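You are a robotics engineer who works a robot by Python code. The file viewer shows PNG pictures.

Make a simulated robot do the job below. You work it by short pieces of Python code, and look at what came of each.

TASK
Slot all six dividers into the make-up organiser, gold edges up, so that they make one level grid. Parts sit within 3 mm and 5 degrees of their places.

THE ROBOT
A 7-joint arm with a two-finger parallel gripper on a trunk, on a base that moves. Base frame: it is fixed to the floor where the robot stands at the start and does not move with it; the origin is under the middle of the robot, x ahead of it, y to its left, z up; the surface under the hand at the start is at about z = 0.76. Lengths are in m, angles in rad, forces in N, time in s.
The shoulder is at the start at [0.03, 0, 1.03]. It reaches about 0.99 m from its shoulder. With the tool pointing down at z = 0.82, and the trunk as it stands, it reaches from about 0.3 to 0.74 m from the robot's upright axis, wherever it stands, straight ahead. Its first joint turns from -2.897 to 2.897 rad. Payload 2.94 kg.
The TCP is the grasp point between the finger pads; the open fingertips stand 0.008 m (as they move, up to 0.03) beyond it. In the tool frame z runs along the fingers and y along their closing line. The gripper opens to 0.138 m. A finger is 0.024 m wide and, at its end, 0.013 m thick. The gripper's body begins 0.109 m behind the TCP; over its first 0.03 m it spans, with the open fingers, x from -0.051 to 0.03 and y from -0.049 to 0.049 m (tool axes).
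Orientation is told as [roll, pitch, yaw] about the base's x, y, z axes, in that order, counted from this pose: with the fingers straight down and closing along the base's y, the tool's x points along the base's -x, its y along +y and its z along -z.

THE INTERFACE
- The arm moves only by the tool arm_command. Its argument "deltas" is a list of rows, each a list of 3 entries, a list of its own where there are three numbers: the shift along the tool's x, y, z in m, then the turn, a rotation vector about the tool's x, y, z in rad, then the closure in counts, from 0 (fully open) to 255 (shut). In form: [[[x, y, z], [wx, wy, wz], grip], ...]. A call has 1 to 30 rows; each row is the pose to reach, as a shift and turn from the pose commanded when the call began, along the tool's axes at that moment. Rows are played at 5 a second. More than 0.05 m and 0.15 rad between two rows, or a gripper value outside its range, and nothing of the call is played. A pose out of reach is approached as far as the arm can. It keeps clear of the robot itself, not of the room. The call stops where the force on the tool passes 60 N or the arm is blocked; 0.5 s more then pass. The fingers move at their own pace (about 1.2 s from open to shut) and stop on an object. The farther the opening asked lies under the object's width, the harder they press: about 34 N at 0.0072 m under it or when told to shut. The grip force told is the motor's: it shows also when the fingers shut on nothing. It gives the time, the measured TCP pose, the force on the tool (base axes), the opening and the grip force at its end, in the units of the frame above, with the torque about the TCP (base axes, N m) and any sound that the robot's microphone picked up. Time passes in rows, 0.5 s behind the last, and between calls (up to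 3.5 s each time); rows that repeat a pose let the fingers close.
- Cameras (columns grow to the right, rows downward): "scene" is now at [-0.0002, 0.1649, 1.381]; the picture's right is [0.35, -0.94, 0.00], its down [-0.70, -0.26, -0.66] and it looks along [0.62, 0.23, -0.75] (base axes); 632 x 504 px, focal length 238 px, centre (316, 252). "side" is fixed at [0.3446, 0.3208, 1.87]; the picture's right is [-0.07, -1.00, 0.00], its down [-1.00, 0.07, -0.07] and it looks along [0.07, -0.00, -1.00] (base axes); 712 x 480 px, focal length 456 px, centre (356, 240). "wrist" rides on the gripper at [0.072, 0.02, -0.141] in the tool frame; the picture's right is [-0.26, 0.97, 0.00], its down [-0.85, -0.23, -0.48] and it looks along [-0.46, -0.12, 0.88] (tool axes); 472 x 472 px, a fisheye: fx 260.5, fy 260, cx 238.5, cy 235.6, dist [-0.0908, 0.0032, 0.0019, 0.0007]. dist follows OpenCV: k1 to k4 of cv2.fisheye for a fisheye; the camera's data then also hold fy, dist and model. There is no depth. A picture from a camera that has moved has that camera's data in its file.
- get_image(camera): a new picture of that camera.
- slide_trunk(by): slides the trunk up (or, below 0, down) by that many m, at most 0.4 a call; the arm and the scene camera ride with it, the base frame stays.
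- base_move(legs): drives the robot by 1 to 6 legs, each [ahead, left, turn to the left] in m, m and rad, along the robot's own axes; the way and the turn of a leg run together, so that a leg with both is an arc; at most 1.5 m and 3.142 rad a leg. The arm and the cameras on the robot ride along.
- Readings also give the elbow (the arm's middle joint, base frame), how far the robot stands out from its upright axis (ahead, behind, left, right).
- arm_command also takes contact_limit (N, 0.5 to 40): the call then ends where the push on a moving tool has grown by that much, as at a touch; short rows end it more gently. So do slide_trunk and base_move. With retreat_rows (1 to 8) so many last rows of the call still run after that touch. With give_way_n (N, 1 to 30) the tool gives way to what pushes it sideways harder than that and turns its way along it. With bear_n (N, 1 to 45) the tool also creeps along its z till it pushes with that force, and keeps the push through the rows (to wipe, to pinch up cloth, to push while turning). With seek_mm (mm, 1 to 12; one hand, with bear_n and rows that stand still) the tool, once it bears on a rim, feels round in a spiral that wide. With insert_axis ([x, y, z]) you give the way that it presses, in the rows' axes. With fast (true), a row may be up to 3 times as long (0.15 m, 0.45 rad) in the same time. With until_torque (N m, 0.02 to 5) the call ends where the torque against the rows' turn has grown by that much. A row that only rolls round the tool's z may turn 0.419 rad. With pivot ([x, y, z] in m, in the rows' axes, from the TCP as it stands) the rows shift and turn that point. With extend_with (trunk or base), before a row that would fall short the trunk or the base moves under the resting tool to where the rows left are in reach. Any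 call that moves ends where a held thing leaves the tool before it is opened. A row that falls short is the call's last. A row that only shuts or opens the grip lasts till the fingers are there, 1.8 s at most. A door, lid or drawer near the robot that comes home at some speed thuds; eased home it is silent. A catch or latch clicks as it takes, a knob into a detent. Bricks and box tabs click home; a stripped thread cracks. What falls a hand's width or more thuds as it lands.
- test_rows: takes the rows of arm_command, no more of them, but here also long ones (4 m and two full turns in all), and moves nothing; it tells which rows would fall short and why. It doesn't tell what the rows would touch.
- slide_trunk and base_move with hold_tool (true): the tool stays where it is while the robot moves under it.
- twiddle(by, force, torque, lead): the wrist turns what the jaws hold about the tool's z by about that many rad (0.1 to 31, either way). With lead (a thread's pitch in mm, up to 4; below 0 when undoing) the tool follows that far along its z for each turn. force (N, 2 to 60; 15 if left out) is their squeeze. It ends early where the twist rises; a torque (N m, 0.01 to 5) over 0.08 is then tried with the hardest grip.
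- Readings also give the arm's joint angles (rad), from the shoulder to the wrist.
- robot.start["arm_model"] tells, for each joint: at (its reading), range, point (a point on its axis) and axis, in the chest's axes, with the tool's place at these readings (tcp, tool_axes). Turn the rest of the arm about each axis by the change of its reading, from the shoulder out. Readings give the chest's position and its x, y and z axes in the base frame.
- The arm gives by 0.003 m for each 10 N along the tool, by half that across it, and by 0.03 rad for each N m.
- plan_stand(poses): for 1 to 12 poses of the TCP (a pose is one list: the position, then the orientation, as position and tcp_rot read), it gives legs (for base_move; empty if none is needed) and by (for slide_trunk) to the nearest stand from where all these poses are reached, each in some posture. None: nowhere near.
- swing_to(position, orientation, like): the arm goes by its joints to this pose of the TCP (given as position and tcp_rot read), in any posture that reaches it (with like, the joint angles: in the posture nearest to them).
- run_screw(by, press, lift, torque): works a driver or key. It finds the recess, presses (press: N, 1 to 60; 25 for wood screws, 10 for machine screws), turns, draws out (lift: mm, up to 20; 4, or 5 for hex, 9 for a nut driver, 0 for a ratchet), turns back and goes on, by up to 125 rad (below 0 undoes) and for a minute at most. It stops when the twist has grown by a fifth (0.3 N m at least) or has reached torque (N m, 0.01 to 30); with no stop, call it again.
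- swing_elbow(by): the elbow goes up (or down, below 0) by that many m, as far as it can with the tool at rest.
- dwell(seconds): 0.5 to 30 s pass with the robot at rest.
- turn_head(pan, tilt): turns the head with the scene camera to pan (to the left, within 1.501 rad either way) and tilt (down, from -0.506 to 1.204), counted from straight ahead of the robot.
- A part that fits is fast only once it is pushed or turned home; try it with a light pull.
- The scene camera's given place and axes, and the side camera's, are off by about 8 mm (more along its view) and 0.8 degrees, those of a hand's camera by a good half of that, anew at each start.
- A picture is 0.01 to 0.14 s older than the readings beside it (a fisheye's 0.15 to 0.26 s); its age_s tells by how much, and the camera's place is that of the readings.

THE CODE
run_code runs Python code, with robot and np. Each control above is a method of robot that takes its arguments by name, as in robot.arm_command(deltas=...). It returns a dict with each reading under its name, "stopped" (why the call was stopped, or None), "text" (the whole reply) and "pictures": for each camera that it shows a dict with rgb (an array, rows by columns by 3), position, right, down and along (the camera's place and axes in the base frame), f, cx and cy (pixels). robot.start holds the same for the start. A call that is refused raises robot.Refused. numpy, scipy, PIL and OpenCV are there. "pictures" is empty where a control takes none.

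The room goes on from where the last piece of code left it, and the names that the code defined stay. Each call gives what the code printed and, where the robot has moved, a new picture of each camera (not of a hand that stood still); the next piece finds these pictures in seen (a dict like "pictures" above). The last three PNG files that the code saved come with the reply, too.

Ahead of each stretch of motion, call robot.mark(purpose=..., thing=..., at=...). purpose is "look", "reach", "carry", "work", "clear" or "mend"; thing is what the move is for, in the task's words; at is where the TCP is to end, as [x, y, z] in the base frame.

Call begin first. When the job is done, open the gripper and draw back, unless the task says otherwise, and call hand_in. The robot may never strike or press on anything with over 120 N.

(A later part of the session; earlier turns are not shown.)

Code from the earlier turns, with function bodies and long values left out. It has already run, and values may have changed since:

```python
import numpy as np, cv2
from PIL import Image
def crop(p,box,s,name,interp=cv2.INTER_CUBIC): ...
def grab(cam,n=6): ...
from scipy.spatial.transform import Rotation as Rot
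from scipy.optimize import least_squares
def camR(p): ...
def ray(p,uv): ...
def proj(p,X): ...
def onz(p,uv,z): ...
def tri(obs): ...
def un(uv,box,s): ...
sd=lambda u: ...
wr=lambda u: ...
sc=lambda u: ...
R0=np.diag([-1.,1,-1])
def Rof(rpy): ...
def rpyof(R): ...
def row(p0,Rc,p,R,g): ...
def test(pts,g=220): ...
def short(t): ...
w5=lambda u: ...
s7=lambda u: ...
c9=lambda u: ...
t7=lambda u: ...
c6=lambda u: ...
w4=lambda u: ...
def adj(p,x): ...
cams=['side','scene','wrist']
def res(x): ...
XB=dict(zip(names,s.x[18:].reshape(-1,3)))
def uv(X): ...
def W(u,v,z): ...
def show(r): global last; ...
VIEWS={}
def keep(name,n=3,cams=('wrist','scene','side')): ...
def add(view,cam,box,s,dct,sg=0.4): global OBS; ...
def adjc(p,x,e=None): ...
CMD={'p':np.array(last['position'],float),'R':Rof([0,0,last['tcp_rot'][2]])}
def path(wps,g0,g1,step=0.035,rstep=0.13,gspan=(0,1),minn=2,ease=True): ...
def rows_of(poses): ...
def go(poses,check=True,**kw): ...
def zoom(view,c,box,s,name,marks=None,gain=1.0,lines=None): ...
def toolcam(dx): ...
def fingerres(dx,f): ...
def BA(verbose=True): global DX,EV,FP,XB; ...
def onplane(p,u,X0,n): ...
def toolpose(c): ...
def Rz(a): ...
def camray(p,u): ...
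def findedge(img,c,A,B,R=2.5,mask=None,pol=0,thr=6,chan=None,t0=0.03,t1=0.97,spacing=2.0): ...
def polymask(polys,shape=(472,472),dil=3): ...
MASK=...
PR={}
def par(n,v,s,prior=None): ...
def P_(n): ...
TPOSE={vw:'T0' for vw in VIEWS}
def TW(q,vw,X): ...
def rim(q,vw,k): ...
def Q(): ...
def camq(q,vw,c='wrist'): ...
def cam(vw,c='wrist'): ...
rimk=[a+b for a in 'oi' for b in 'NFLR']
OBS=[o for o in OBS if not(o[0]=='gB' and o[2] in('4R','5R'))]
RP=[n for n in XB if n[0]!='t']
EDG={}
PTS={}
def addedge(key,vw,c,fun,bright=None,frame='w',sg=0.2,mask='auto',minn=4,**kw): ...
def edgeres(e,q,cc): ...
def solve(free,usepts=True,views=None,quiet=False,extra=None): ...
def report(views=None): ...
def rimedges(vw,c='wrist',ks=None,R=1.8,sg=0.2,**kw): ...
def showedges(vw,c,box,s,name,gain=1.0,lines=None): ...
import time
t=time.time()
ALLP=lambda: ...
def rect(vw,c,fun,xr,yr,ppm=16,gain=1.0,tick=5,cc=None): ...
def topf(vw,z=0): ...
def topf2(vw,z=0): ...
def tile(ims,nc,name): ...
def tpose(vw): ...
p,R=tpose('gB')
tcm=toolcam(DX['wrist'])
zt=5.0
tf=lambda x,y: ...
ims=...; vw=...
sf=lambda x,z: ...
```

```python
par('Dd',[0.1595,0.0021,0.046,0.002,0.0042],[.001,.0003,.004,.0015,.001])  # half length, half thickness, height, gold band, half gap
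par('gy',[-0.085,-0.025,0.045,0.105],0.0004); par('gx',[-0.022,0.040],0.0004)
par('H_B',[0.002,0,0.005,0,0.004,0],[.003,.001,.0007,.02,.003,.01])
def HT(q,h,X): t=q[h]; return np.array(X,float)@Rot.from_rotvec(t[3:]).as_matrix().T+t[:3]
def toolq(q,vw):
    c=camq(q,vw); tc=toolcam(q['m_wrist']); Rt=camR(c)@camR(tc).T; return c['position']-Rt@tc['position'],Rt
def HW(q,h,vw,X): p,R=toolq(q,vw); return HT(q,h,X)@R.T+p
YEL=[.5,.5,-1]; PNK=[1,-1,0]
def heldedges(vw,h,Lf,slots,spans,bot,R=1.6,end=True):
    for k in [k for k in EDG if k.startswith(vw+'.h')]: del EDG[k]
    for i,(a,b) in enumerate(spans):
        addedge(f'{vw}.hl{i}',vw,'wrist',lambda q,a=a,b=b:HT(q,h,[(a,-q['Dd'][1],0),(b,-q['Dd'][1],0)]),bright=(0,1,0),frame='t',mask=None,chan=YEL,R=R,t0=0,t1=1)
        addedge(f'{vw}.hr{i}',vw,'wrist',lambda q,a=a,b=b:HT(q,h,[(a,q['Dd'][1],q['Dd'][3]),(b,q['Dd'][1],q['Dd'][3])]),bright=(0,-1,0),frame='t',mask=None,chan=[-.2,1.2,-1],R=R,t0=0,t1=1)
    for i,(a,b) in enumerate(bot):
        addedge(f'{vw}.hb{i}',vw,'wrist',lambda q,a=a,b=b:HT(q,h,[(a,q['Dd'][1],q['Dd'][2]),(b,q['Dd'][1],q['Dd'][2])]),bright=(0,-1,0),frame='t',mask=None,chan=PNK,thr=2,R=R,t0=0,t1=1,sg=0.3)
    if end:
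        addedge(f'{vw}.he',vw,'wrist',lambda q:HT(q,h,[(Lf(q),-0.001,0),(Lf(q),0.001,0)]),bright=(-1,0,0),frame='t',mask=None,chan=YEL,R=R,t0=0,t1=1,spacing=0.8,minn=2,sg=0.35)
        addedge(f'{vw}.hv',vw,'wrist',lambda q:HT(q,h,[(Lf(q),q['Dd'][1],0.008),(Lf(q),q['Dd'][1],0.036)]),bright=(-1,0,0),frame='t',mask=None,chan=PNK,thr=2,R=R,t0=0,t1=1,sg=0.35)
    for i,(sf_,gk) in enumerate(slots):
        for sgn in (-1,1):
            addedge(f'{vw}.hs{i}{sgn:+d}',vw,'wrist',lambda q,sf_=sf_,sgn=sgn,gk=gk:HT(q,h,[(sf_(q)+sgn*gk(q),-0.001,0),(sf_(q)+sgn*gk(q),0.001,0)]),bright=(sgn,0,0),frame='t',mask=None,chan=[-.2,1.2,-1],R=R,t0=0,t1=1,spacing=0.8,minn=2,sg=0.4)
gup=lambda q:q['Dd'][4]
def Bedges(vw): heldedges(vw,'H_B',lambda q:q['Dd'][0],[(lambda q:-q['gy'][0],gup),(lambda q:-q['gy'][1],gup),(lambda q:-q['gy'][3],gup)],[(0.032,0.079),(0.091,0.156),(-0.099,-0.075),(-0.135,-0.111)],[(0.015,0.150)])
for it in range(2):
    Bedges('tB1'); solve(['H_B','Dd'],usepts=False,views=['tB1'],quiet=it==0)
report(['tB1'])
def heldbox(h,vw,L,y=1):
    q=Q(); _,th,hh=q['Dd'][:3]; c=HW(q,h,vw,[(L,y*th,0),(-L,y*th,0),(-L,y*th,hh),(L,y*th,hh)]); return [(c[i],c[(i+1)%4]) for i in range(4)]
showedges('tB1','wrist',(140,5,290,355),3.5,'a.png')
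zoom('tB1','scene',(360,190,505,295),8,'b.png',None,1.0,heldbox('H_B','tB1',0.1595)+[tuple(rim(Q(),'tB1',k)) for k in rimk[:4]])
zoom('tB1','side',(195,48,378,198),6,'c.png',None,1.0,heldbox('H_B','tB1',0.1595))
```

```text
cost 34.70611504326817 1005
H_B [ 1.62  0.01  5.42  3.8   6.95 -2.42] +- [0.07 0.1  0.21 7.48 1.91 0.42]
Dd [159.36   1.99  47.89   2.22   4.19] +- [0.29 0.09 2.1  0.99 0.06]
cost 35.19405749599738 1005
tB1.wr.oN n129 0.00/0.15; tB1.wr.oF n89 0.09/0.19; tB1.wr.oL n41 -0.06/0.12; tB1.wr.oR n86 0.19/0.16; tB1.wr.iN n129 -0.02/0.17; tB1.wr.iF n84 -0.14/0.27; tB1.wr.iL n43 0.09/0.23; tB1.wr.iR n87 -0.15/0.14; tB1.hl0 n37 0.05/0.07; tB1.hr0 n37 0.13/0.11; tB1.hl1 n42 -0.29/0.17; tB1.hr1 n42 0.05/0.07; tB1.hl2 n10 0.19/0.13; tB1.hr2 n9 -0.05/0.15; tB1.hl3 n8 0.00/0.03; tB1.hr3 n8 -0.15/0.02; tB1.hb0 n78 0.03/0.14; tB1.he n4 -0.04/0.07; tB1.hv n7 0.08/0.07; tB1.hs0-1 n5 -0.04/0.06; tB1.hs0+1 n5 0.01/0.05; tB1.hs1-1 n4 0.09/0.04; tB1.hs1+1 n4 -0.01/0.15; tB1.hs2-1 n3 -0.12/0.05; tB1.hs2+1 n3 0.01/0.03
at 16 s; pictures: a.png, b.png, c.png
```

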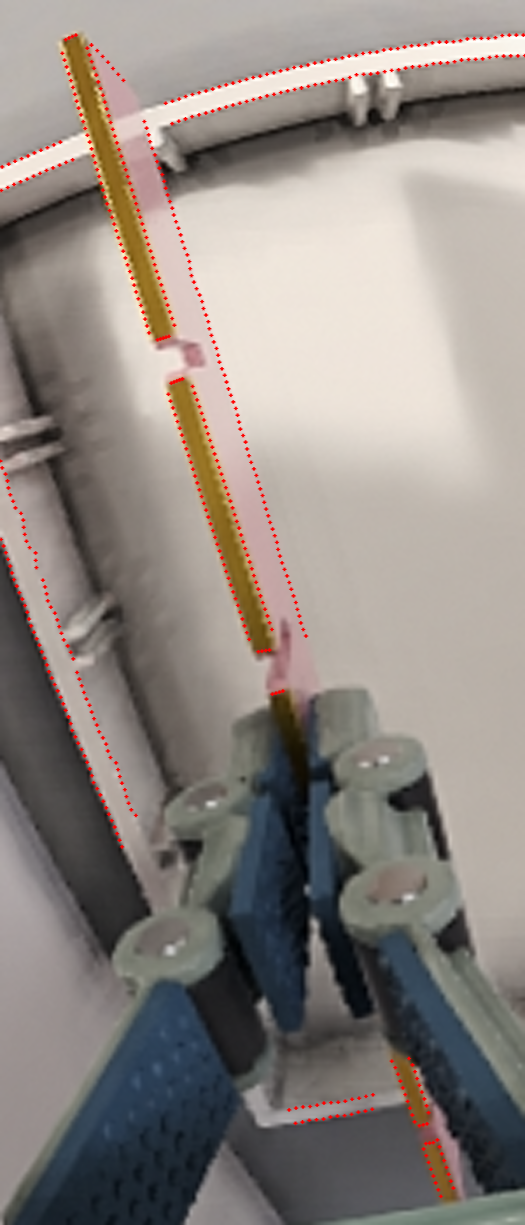

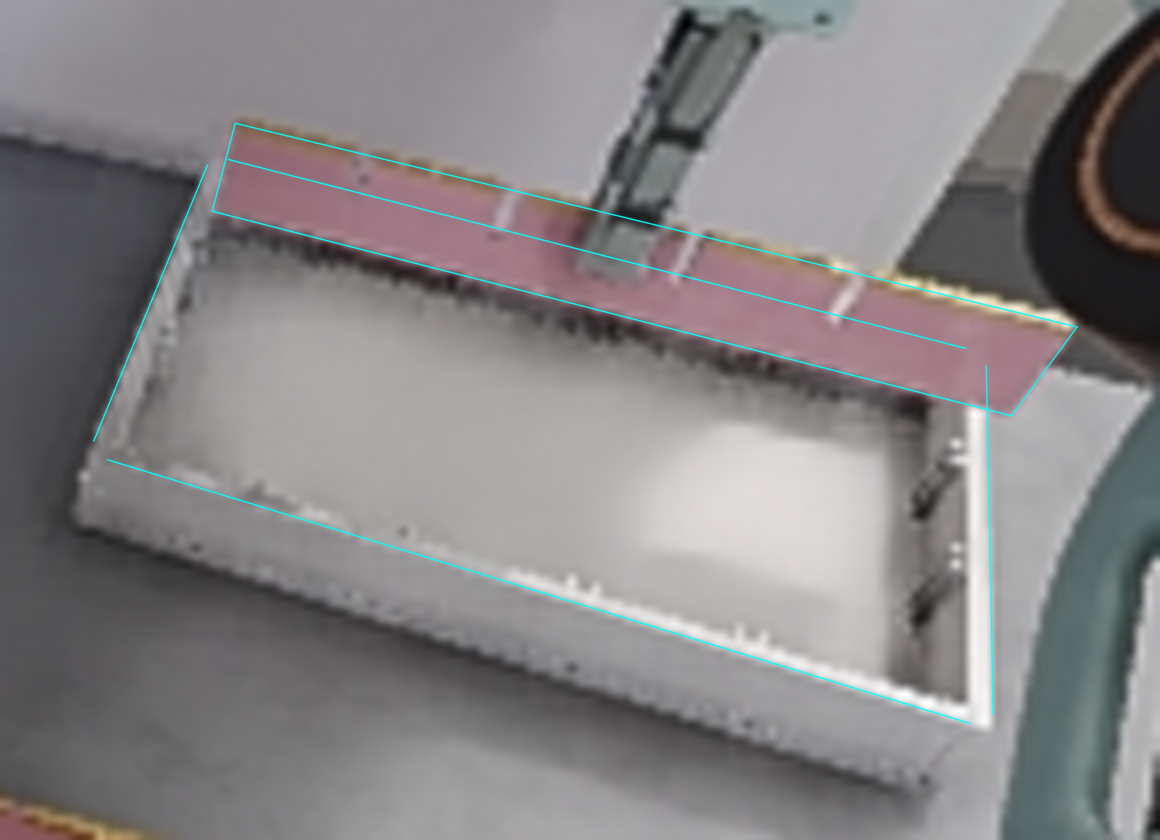

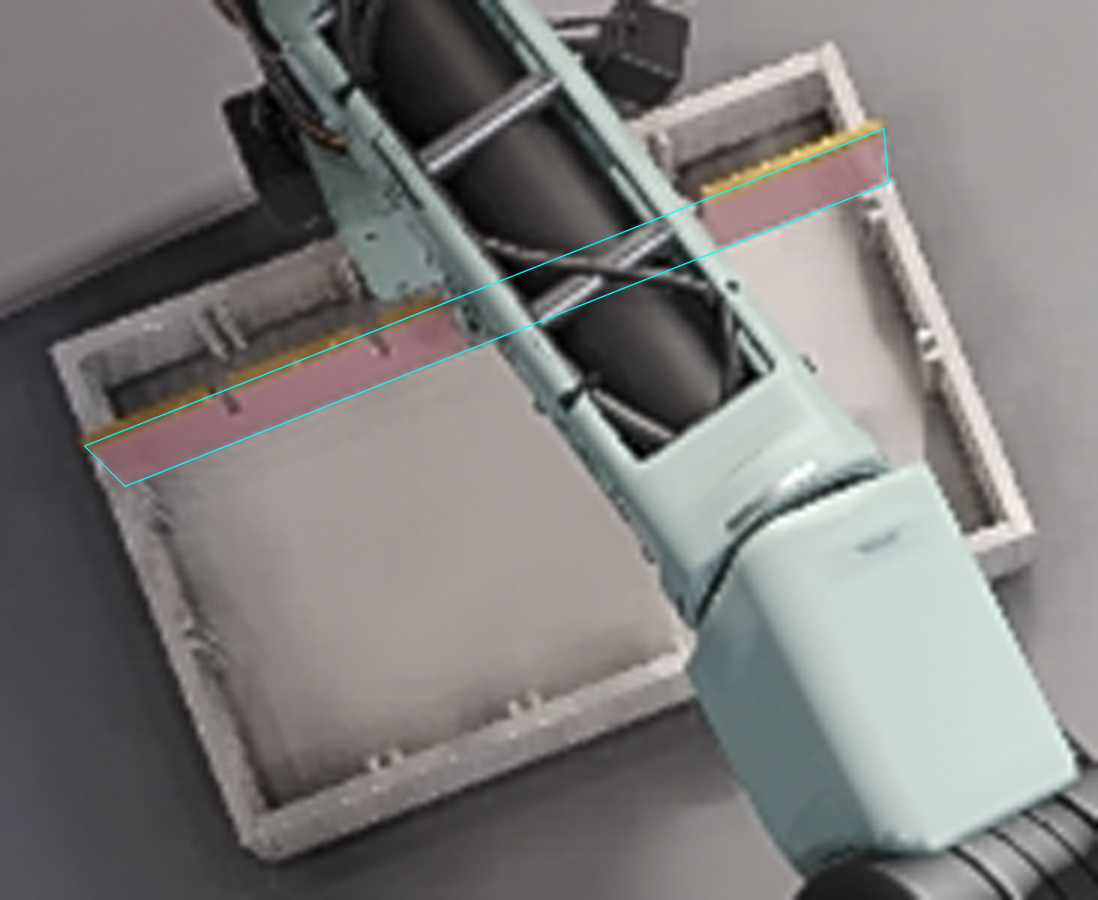

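```python
def camq(q,vw,c='wrist'): return adjc(VIEWS[vw][c],q['m_'+c],q['e_'+vw] if c=='wrist' else q.get('s_'+vw) if c=='scene' else None)
def fixededges(vw,h,c,spans,ysgn=1,top=True,R=1.3):
    for i,(a,b) in enumerate(spans):
        addedge(f'{vw}.{c[:2]}.hb{i}',vw,c,lambda q,a=a,b=b:HW(q,h,vw,[(a,ysgn*q['Dd'][1],q['Dd'][2]),(b,ysgn*q['Dd'][1],q['Dd'][2])]),bright=(0,0,1),chan=PNK,thr=4,R=R,t0=0,t1=1,sg=0.25)
        if top: addedge(f'{vw}.{c[:2]}.ht{i}',vw,c,lambda q,a=a,b=b:HW(q,h,vw,[(a,-ysgn*q['Dd'][1],0),(b,-ysgn*q['Dd'][1],0)]),bright=(0,0,-1),chan=YEL,thr=4,R=R,t0=0,t1=1,sg=0.25)
par('s_tB1',np.zeros(6),[.0005]*3+[.001]*3)
for it in range(2):
    fixededges('tB1','H_B','side',[(-0.15,-0.11),(-0.10,-0.05),(0.095,0.15)])
    fixededges('tB1','H_B','scene',[(-0.15,-0.11),(-0.10,-0.05),(0.03,0.08),(0.095,0.145)])
    rimedges('tB1','scene',ks=['oR','iR','oL'],R=1.2,t0=0.3,t1=0.7,sg=0.3); EDG.pop('tB1.sc.oL',None)
    solve(ALLP(),quiet=it==0)
report(['tB1'])
def inTray(vw,h,L):
    q=Q(); t=q[TPOSE[vw]]; hh=q['Dd'][2]; return (HW(q,h,vw,[(L,0,hh),(-L,0,hh),(L,0,0),(-L,0,0)])-t[:3])@Rz(t[3])*1000
print(inTray('tB1','H_B',P_('Dd')[0]).round(2))
```

```text
cost 185.66034698402376 2710
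m_side [ 5.03  6.85  2.13  7.28 -0.47 -5.25] +- [2.9  2.68 1.3  2.44 2.67 1.14]
m_scene [ 5.96 -6.59 14.65  9.25 -9.97 -6.75] +- [1.5  1.98 0.83 2.83 2.03 1.05]
m_wrist [ 5.06 -3.12 -9.81 -7.71  4.87  2.64] +- [0.23 0.37 0.61 0.92 0.97 1.11]
e_start [-0.2  -0.12  0.59 -0.12 -2.3  -0.1 ] +- [0.34 0.35 0.34 0.96 0.9  0.94]
e_v1 [ 0.14 -0.03 -0.04  0.5  -0.41  0.94] +- [0.35 0.36 0.37 1.   0.93 0.97]
e_v2 [-0.27 -0.1   0.49 -0.62  0.11  0.43] +- [0.35 0.36 0.36 0.97 0.93 0.94]
e_hB [-0.07  0.2  -0.43  1.64  0.61 -0.1 ] +- [0.29 0.31 0.27 1.07 0.94 0.8 ]
e_gB [ 0.4  -0.1  -0.79 -0.54  0.78 -0.06] +- [0.32 0.32 0.29 1.1  1.05 1.  ]
e_tB1 [-0.16 -0.04  0.2  -1.71  0.97 -0.1 ] +- [0.36 0.37 0.29 1.02 1.1  1.01]
fing [ 11.52   8.19 -25.41  28.89 139.04  27.35] +- [0.21 0.62 0.8  1.03 0.63 0.41]
T0 [714.   461.98 804.   318.56] +- [0.42 0.38 0.74 1.36]
Td [100.49 160.61   7.81] +- [0.15 0.2  0.07]
zr [815.43] +- [0.76]
Dd [158.9    2.03  50.04   1.74   4.17] +- [0.48 0.08 0.38 0.98 0.06]
gy [-84.8  -24.97  45.   104.67] +- [0.29 0.26 0.4  0.36]
gx [-22.  40.] +- [0.4 0.4]
H_B [ 1.86  0.08  4.94 11.81  7.12 -2.17] +- [0.37 0.19 0.59 4.3  2.07 1.25]
s_tB1 [ 0.01 -0.05 -0.08 -0.26  0.03 -0.05] +- [0.49 0.46 0.48 0.84 0.8  0.83]
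cost 185.6336899136071 2710
tB1.wr.oN n129 0.03/0.15; tB1.wr.oF n89 0.07/0.19; tB1.wr.oL n41 -0.09/0.12; tB1.wr.oR n86 0.16/0.15; tB1.wr.iN n129 0.01/0.17; tB1.wr.iF n84 -0.17/0.27; tB1.wr.iL n43 0.09/0.22; tB1.wr.iR n87 -0.16/0.14; tB1.hl0 n37 0.05/0.07; tB1.hr0 n37 0.12/0.11; tB1.hl1 n42 -0.30/0.17; tB1.hr1 n42 0.04/0.07; tB1.hl2 n10 0.20/0.13; tB1.hr2 n9 -0.04/0.15; tB1.hl3 n8 0.01/0.03; tB1.hr3 n8 -0.14/0.02; tB1.hb0 n78 0.09/0.14; tB1.he n4 0.01/0.07; tB1.hv n7 -0.07/0.10; tB1.hs0-1 n5 -0.02/0.06; tB1.hs0+1 n5 0.03/0.05; tB1.hs1-1 n4 0.05/0.04; tB1.hs1+1 n4 -0.04/0.15; tB1.hs2-1 n3 -0.15/0.06; tB1.hs2+1 n3 -0.03/0.03; tB1.si.hb0 n9 -0.11/0.07; tB1.si.ht0 n10 0.03/0.05; tB1.si.hb1 n11 -0.08/0.07; tB1.si.ht1 n12 0.01/0.03; tB1.si.hb2 n12 -0.15/0.11; tB1.si.ht2 n13 -0.03/0.08; tB1.sc.hb0 n6 -0.03/0.05; tB1.sc.ht0 n7 -0.06/0.02; tB1.sc.hb1 n8 0.13/0.05; tB1.sc.ht1 n8 -0.06/0.03; tB1.sc.hb2 n9 0.10/0.05; tB1.sc.ht2 n9 0.07/0.05; tB1.sc.hb3 n9 0.07/0.12; tB1.sc.ht3 n10 -0.17/0.09; tB1.sc.oR n9 -0.01/0.21; tB1.sc.iR n9 -0.04/0.05
[[  35.71 -162.73   27.66]
 [  35.55  155.06   24.46]
 [  35.21 -162.23   77.69]
 [  35.04  155.56   74.5 ]]
at 16 s; pictures: none, as the robot has not moved
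```

```python
def want(vw,h,cx,cy,zb,yaw,roll_keep=0.0,pitch=0.0):
    """commanded tool pose that brings the divider's bottom-edge centre to tray (cx,cy,zb); yaw = tool yaw relative to the tray"""
    q=Q(); t=q[TPOSE[vw]]; Rd=Rz(t[3]+yaw)@R0@Rot.from_rotvec([0,pitch,0]).as_matrix(); pd=t[:3]+Rz(t[3])@np.array([cx,cy,zb])-Rd@np.array([0,0,q['Dd'][2]])
    hh=q[h]; Rh=Rot.from_rotvec(hh[3:]).as_matrix(); Rt=Rd@Rh.T; pt=pd-Rt@hh[:3]
    pe,Re=toolq(q,vw); pc,Rc=VIEWS[vw]['cmd']
    return pc+(pt-pe),Rt@Re.T@Rc
def line(p1,R1,g,step=0.008,rstep=0.05,minn=2,p0=None,R0_=None):
    p0=CMD['p'] if p0 is None else p0; Ra=CMD['R'] if R0_ is None else R0_; rv=Rot.from_matrix(R1@Ra.T).as_rotvec()
    n=max(minn,int(np.ceil(max(np.linalg.norm(p1-p0)/step,np.linalg.norm(rv)/rstep))))
    return [(p0+(p1-p0)*s,Rot.from_rotvec(rv*s).as_matrix()@Ra,g) for s in np.arange(1,n+1)/n]
VIEWS['tB1']['cmd']=(CMD['p'].copy(),CMD['R'].copy())
def snap(name,tray=None,n=2):
    keep(name,n); VIEWS[name]['cmd']=(CMD['p'].copy(),CMD['R'].copy()); par('e_'+name,np.zeros(6),[.0004]*3+[.0015]*3); TPOSE[name]=tray or CURT
CURT='T0'
p1,R1=want('tB1','H_B',0.040,0,0.004,np.pi/2); print(p1-CMD['p'],np.rad2deg(rpyof(R1)))
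robot.mark(purpose='carry',thing='long divider with four upward slots',at=list(map(float,p1)))
r=go(line(p1,R1,255)); snap('tB2')
vw='tB2'; MASK[vw]=MASK['tB1']
for it in range(2):
    rimedges(vw); Bedges(vw); solve(['e_'+vw,'H_B'],usepts=False,views=[vw],quiet=it==0)
report([vw]); print(inTray(vw,'H_B',P_('Dd')[0]).round(2))
showedges(vw,'wrist',(90,0,400,350),3.4,'a.png')
zoom(vw,'wrist',(150,5,220,70),14,'b.png')
```

```text
[ 0.0036  0.0047 -0.022 ] [  0.576   -0.5747 108.1587]
t 16.8 stopped None 
 pos [0.7517 0.4745 0.8636] uv [0.5873 0.3922 0.8636] rpy deg [  0.23  -0.34 108.17] 
 F [-0.2, 1.0, -1.8] M [0.0, -0.02, 0.0] open 0.0042 grip 31.3 
 q [0.136, 1.169, 0.572, 0.593, -0.518, 1.464, -1.339] elbow uv [0.2391 0.3473 1.1442] 
 chest [0.0867, 0.1953, 1.0302] [-0.1337  0.3749  1.0302] base [0.0912, 0.1959, 0.377]
 > joints allow a turn about the tool's z of: [4.538, -1.745]
 rows 3 meas-cmd mm [ 0.2566 -2.4775  0.6387] deg [-0.11 -0.4   0.01]
cost 37.004277459959425 1062
e_tB2 [-0.02  0.02 -0.78  0.55  1.41 -0.04] +- [0.22 0.2  0.09 0.67 0.84 0.56]
H_B [ 1.84  0.06  5.   10.68  6.77 -2.64] +- [0.06 0.03 0.14 2.21 1.23 0.31]
cost 37.03511566587962 1060
tB2.wr.oN n137 -0.05/0.14; tB2.wr.oF n96 0.06/0.17; tB2.wr.oL n44 0.01/0.10; tB2.wr.oR n97 0.18/0.18; tB2.wr.iN n137 -0.09/0.19; tB2.wr.iF n90 -0.23/0.25; tB2.wr.iL n46 0.07/0.21; tB2.wr.iR n96 -0.13/0.15; tB2.hl0 n37 0.01/0.05; tB2.hr0 n37 0.16/0.10; tB2.hl1 n42 -0.27/0.13; tB2.hr1 n42 0.09/0.07; tB2.hl2 n10 0.13/0.09; tB2.hr2 n9 -0.06/0.15; tB2.hl3 n8 0.03/0.04; tB2.hr3 n8 -0.13/0.08; tB2.hb0 n77 -0.02/0.17; tB2.he n4 -0.01/0.06; tB2.hv n7 -0.01/0.11; tB2.hs0-1 n5 -0.03/0.02; tB2.hs0+1 n5 0.02/0.07; tB2.hs1-1 n4 0.09/0.03; tB2.hs1+1 n4 -0.04/0.07; tB2.hs2-1 n3 -0.16/0.03; tB2.hs2+1 n3 0.05/0.02
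[[  40.29 -158.63    4.15]
 [  40.39  159.18    4.16]
 [  40.03 -158.63   54.19]
 [  40.14  159.17   54.2 ]]
at 17 s; pictures: scene, wrist, side, a.png, b.png
```

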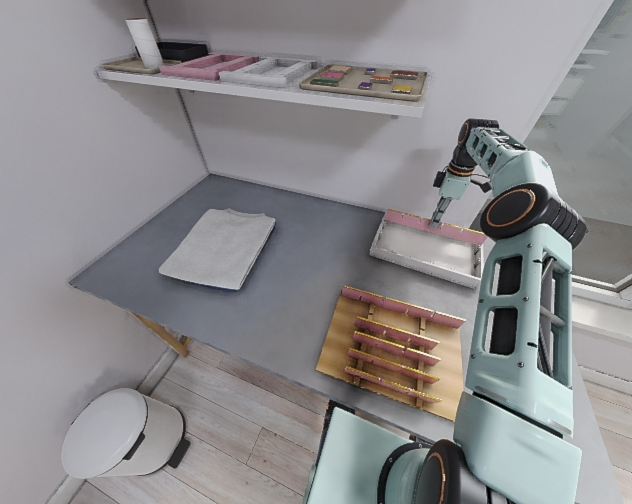

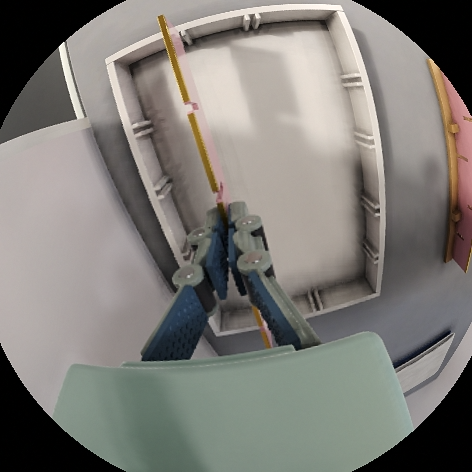

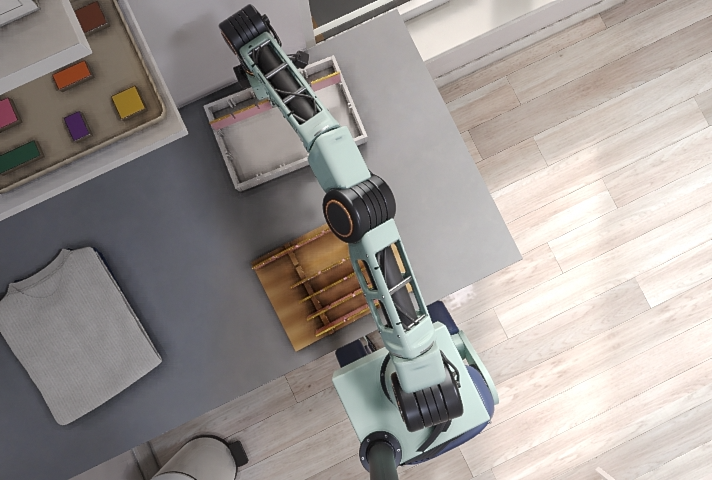

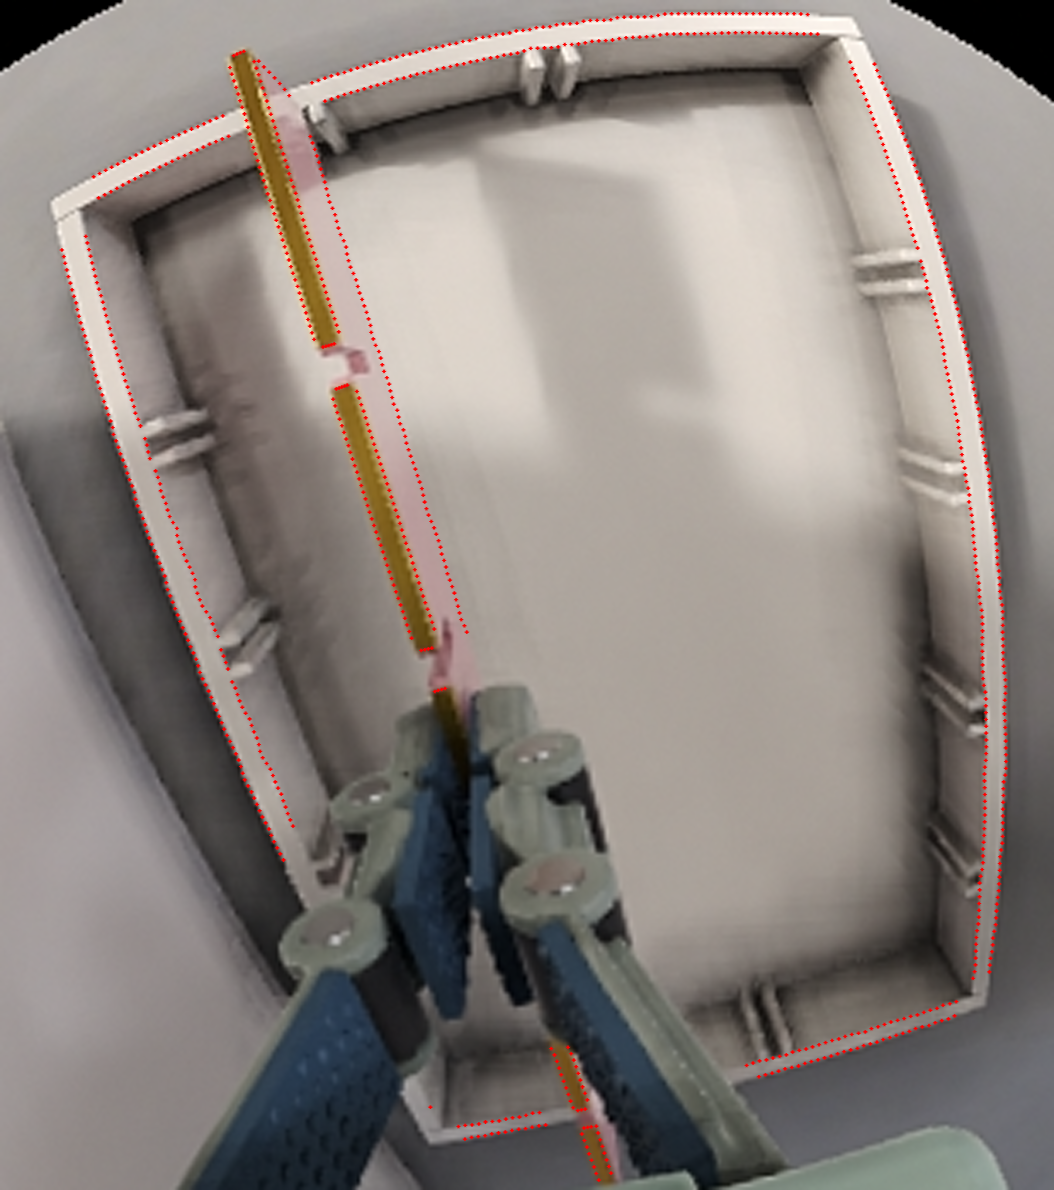

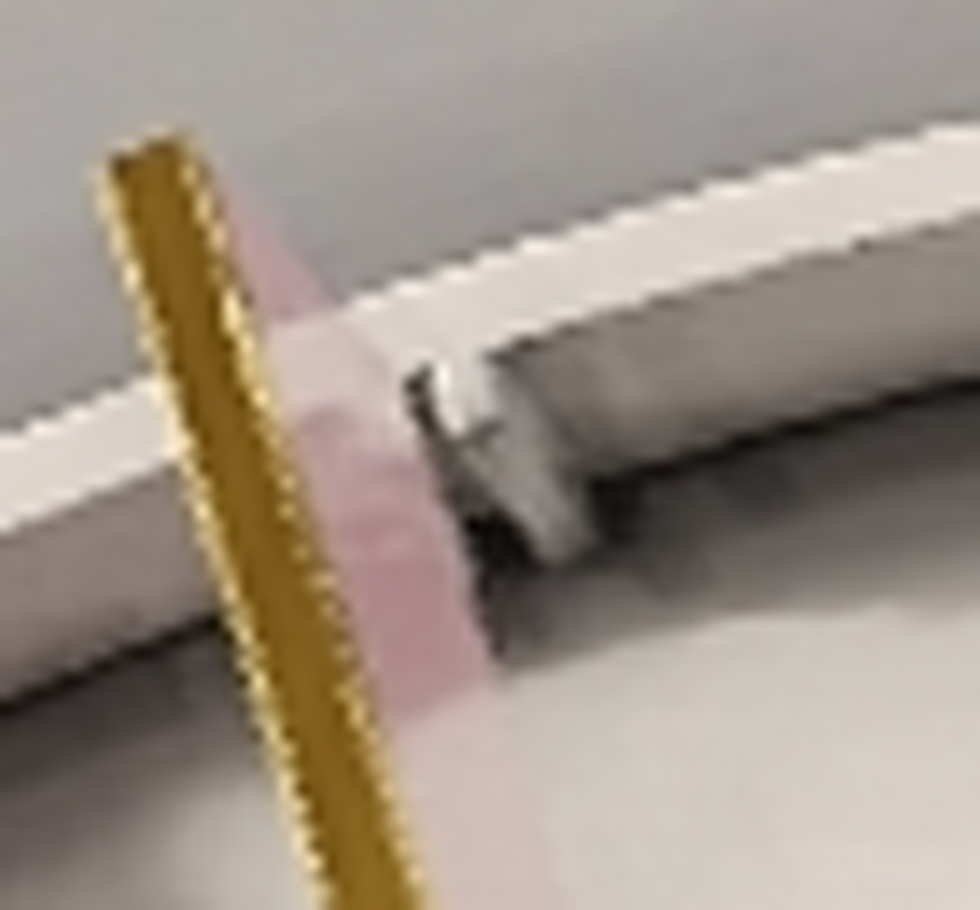

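```python
p1,R1=want('tB2','H_B',0.040,0,0.002,np.pi/2); p2,R2=want('tB2','H_B',0.040,0,-0.007,np.pi/2)
robot.mark(purpose='carry',thing='long divider with four upward slots',at=list(map(float,p2-[0,0,0.031])))
ps=line(p1,R1,255,minn=1)+line(p2,R2,255,step=0.0025,p0=p1,R0_=R1)
r=go(ps,contact_limit=4.0); snap('tB3')
vw='tB3'; MASK[vw]=MASK['tB1']
for it in range(2):
    rimedges(vw); Bedges(vw); solve(['e_'+vw,'H_B'],usepts=False,views=[vw],quiet=it==0)
print(inTray(vw,'H_B',P_('Dd')[0]).round(2))
zoom(vw,'wrist',(150,5,220,70),12,'b.png')
```

```text
t 18.2 stopped None 
 pos [0.7523 0.4755 0.8515] uv [0.5882 0.393  0.8515] rpy deg [  0.97  -0.57 107.95] 
 F [-0.2, -0.6, -0.4] M [-0.02, -0.02, 0.01] open 0.0042 grip 31.5 
 q [0.131, 1.197, 0.569, 0.571, -0.517, 1.468, -1.347] elbow uv [0.2448 0.3464 1.1375] 
 chest [0.0868, 0.1954, 1.0302] [-0.1336  0.375   1.0302] base [0.0912, 0.1959, 0.377]
 > joints allow a turn about the tool's z of: [4.538, -1.745]
 rows 5 meas-cmd mm [ 0.8288 -1.2024 -0.3069] deg [-0.03  0.1  -0.23]
cost 41.55771206671811 1053
e_tB3 [ 0.06 -0.29  0.53  0.98 -0.24 -0.54] +- [0.22 0.19 0.09 0.64 0.84 0.55]
H_B [ 1.84  0.06  4.98 10.05  7.18 -2.67] +- [0.06 0.03 0.13 2.25 1.21 0.32]
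cost 41.964310223521196 1049
[[  40.19 -158.5    -7.22]
 [  40.33  159.31   -6.06]
 [  40.55 -158.68   42.82]
 [  40.68  159.12   43.97]]
at 18 s; pictures: scene, wrist, side, b.png
```

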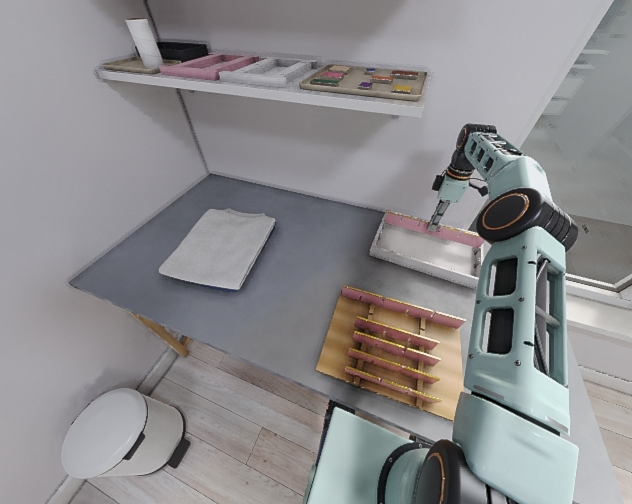

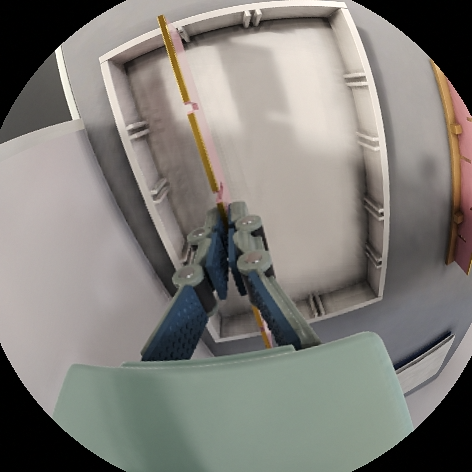

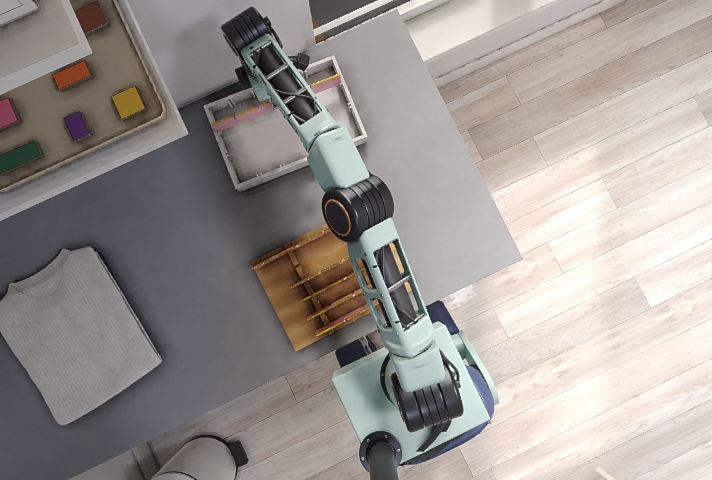

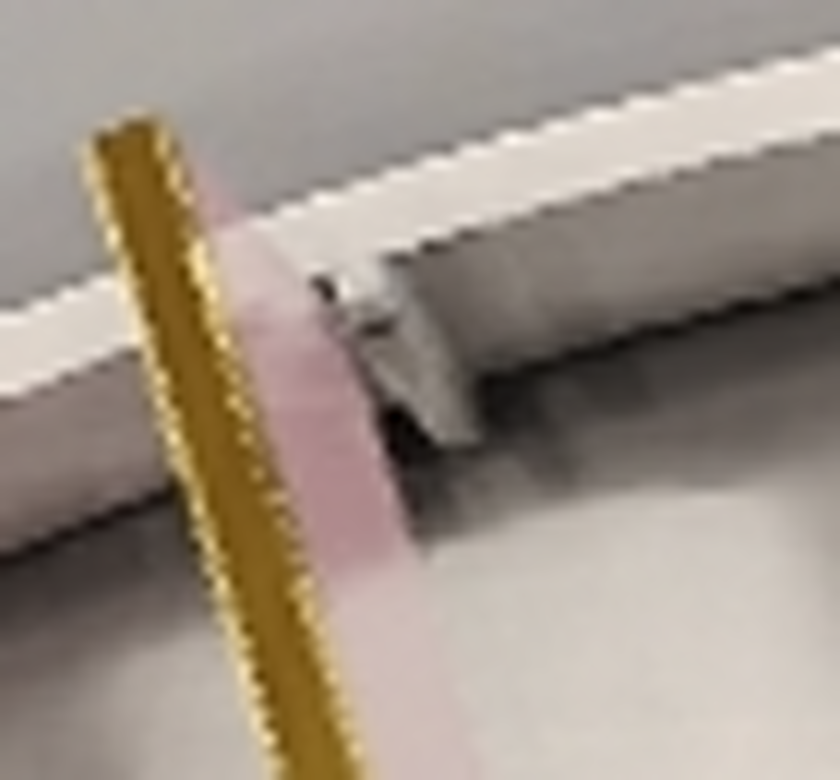

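```python
def half(R1,f=0.5): return Rot.from_rotvec(f*Rot.from_matrix(R1@CMD['R'].T).as_rotvec()).as_matrix()@CMD['R']
p1,R1=want('tB3','H_B',0.040,0,-0.034,np.pi/2); R1=half(R1); p2=p1-[0,0,0.010]
robot.mark(purpose='work',thing='long divider with four upward slots',at=list(map(float,p1-[0,0,0.004])))
ps=line(p1,R1,255,step=0.005)+line(p2,R1,255,step=0.002,p0=p1,R0_=R1)
r=go(ps,contact_limit=6.0); snap('tB4')
vw='tB4'; MASK[vw]=MASK['tB1']
for it in range(2):
    rimedges(vw); Bedges(vw); EDG.pop(vw+'.hv',None); solve(['e_'+vw,'H_B'],usepts=False,views=[vw],quiet=it==0)
print(inTray(vw,'H_B',P_('Dd')[0]).round(2)); report([vw])
showedges(vw,'wrist',(60,0,420,360),3,'a.png')
```

```text
t 20.8 stopped stopped in row 11: the force on the tool changed by as much as was asked; the commanded pose now lies on the row's line, as far along as the tool got 
 pos [0.7517 0.4736 0.8221] uv [0.587  0.3914 0.8221] rpy deg [  0.86  -0.46 107.95] 
 F [0.0, -1.3, 1.2] M [-0.11, -0.05, 0.01] open 0.0042 grip 31.9 
 q [0.14, 1.215, 0.559, 0.62, -0.517, 1.403, -1.335] elbow uv [0.2415 0.346  1.1262] 
 chest [0.0866, 0.1953, 1.0301] [-0.1338  0.375   1.0301] base [0.0912, 0.1959, 0.377]
 > joints allow a turn about the tool's z of: [4.538, -1.745]
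 > stopped in row 11: the force on the tool changed by as much as was asked; the commanded pose now lies on the row's line, as far along as the tool got
 rows 12 meas-cmd mm [0. 0. 0.] deg [0. 0. 0.]
cost 39.258533556999254 943
e_tB4 [ 0.56 -0.06 -0.32  1.48 -1.78  1.  ] +- [0.24 0.17 0.08 0.73 0.96 0.55]
H_B [ 1.85  0.1   4.82 10.61  7.71 -2.37] +- [0.06 0.04 0.14 2.28 1.26 0.33]
cost 38.8343478146264 944
[[  39.75 -159.35  -36.78]
 [  40.17  158.46  -36.53]
 [  39.97 -159.39   13.26]
 [  40.39  158.42   13.51]]
tB4.wr.oN n146 -0.02/0.15; tB4.wr.oF n114 0.12/0.18; tB4.wr.oL n7 -0.07/0.09; tB4.wr.oR n42 0.12/0.10; tB4.wr.iN n150 -0.08/0.25; tB4.wr.iF n98 -0.25/0.35; tB4.wr.iL n20 0.19/0.15; tB4.wr.iR n56 -0.06/0.08; tB4.hl0 n38 -0.07/0.09; tB4.hr0 n37 0.17/0.08; tB4.hl1 n42 -0.25/0.13; tB4.hr1 n42 0.14/0.06; tB4.hl2 n10 0.06/0.12; tB4.hr2 n9 -0.10/0.15; tB4.hl3 n8 0.01/0.05; tB4.hr3 n8 0.01/0.13; tB4.hb0 n77 0.01/0.15; tB4.he n4 -0.03/0.05; tB4.hs0-1 n5 0.02/0.02; tB4.hs0+1 n5 0.03/0.06; tB4.hs1-1 n4 0.08/0.11; tB4.hs1+1 n4 -0.03/0.12; tB4.hs2-1 n3 -0.15/0.07; tB4.hs2+1 n3 0.05/0.05
at 21 s; pictures: scene, wrist, side, a.png
```

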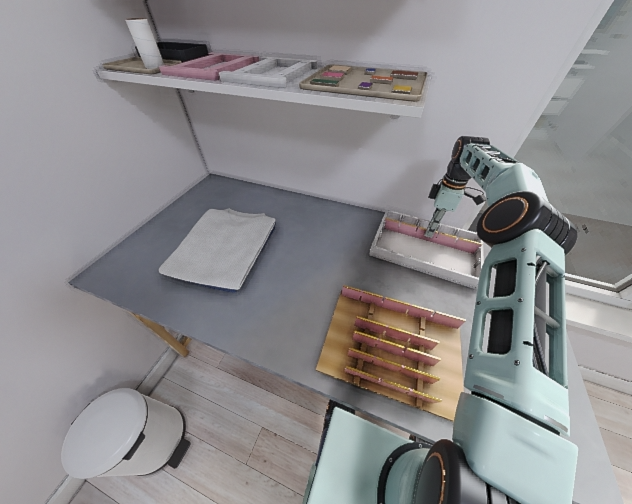

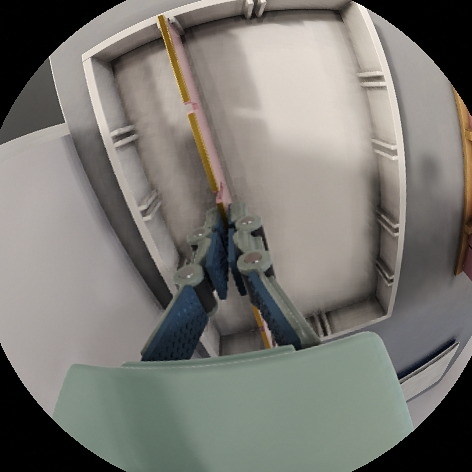

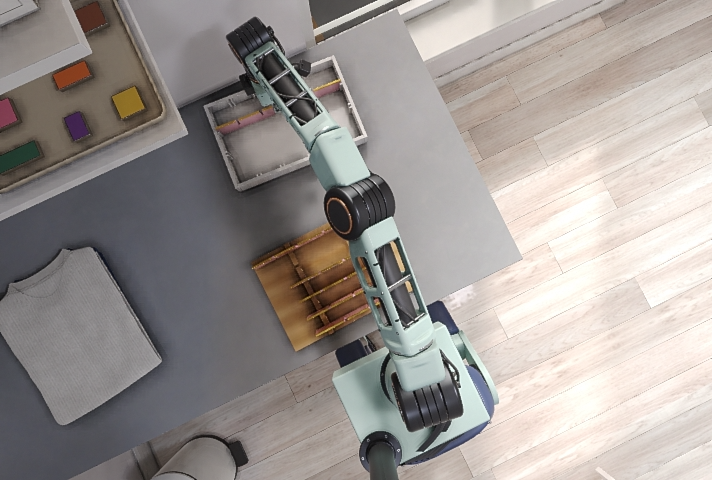

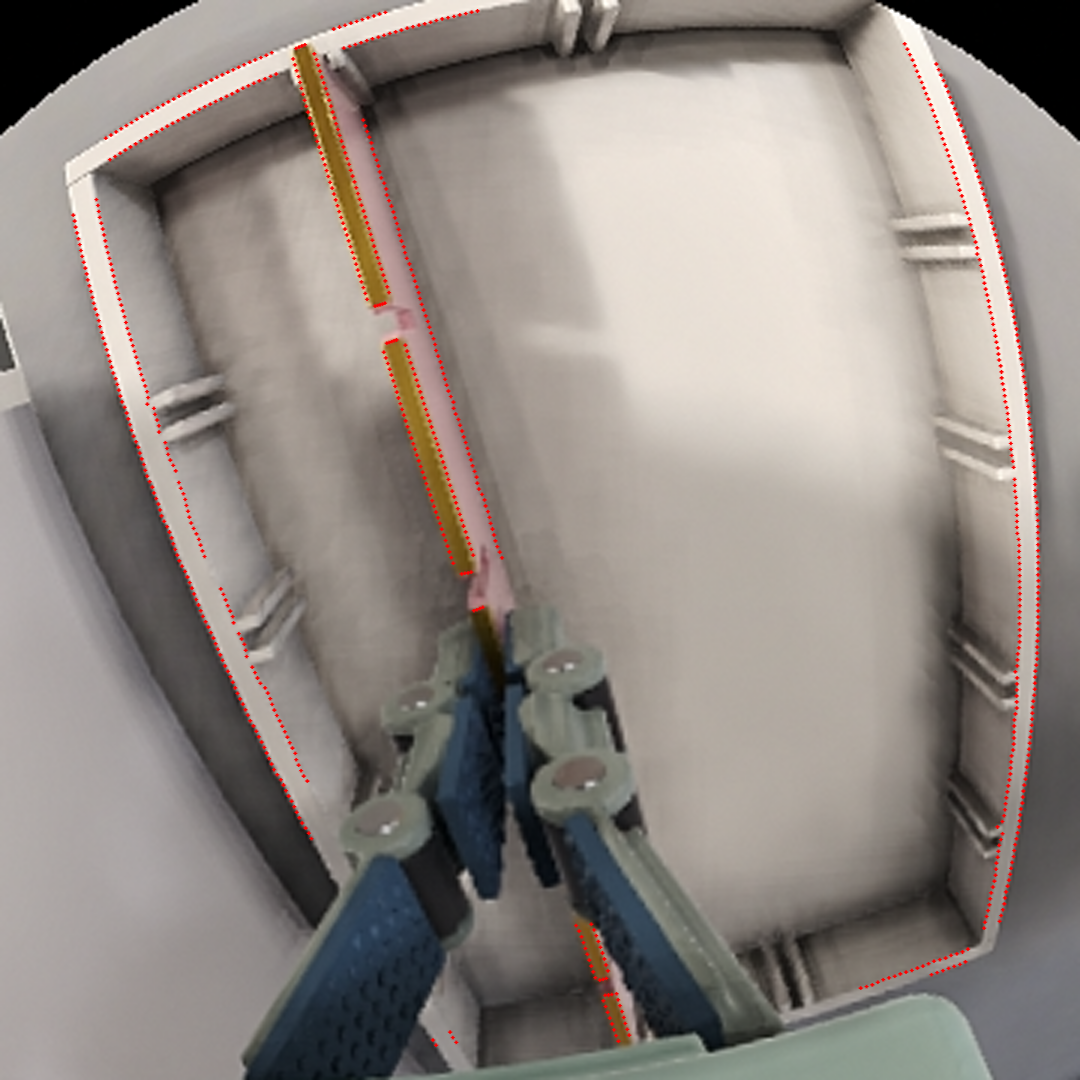

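```python
o1=rect('tB4','wrist',lambda y,z:TW(Q(),'tB4',np.stack([0*y-100.4,y,-z],1)/1000),(-110,-10),(-5,50),ppm=8)
o2=rect('tB4','wrist',lambda y,z:TW(Q(),'tB4',np.stack([0*y+100.4,y,-z],1)/1000),(-150,-50),(-5,50),ppm=8,gain=1.2)
tile([o1,o2],1,'a.png')
zoom('tB4','scene',(380,60,520,200),8,'b.png')
zoom('tB4','side',(170,0,330,150),7,'c.png')
lo=tri([(cam('start','side'),un((470,802),(110,0),6)),(cam('start','scene'),un((590,530),(190,45),10))]);print(lo,uv(lo[0]))
```

```text
(array([0.565 , 0.5521, 1.1993]), [array([ 0.9, -0.6]), array([-0.7, -0. ])]) [0.4418 0.5326 1.1993]
at 21 s; pictures: a.png, b.png, c.png
```

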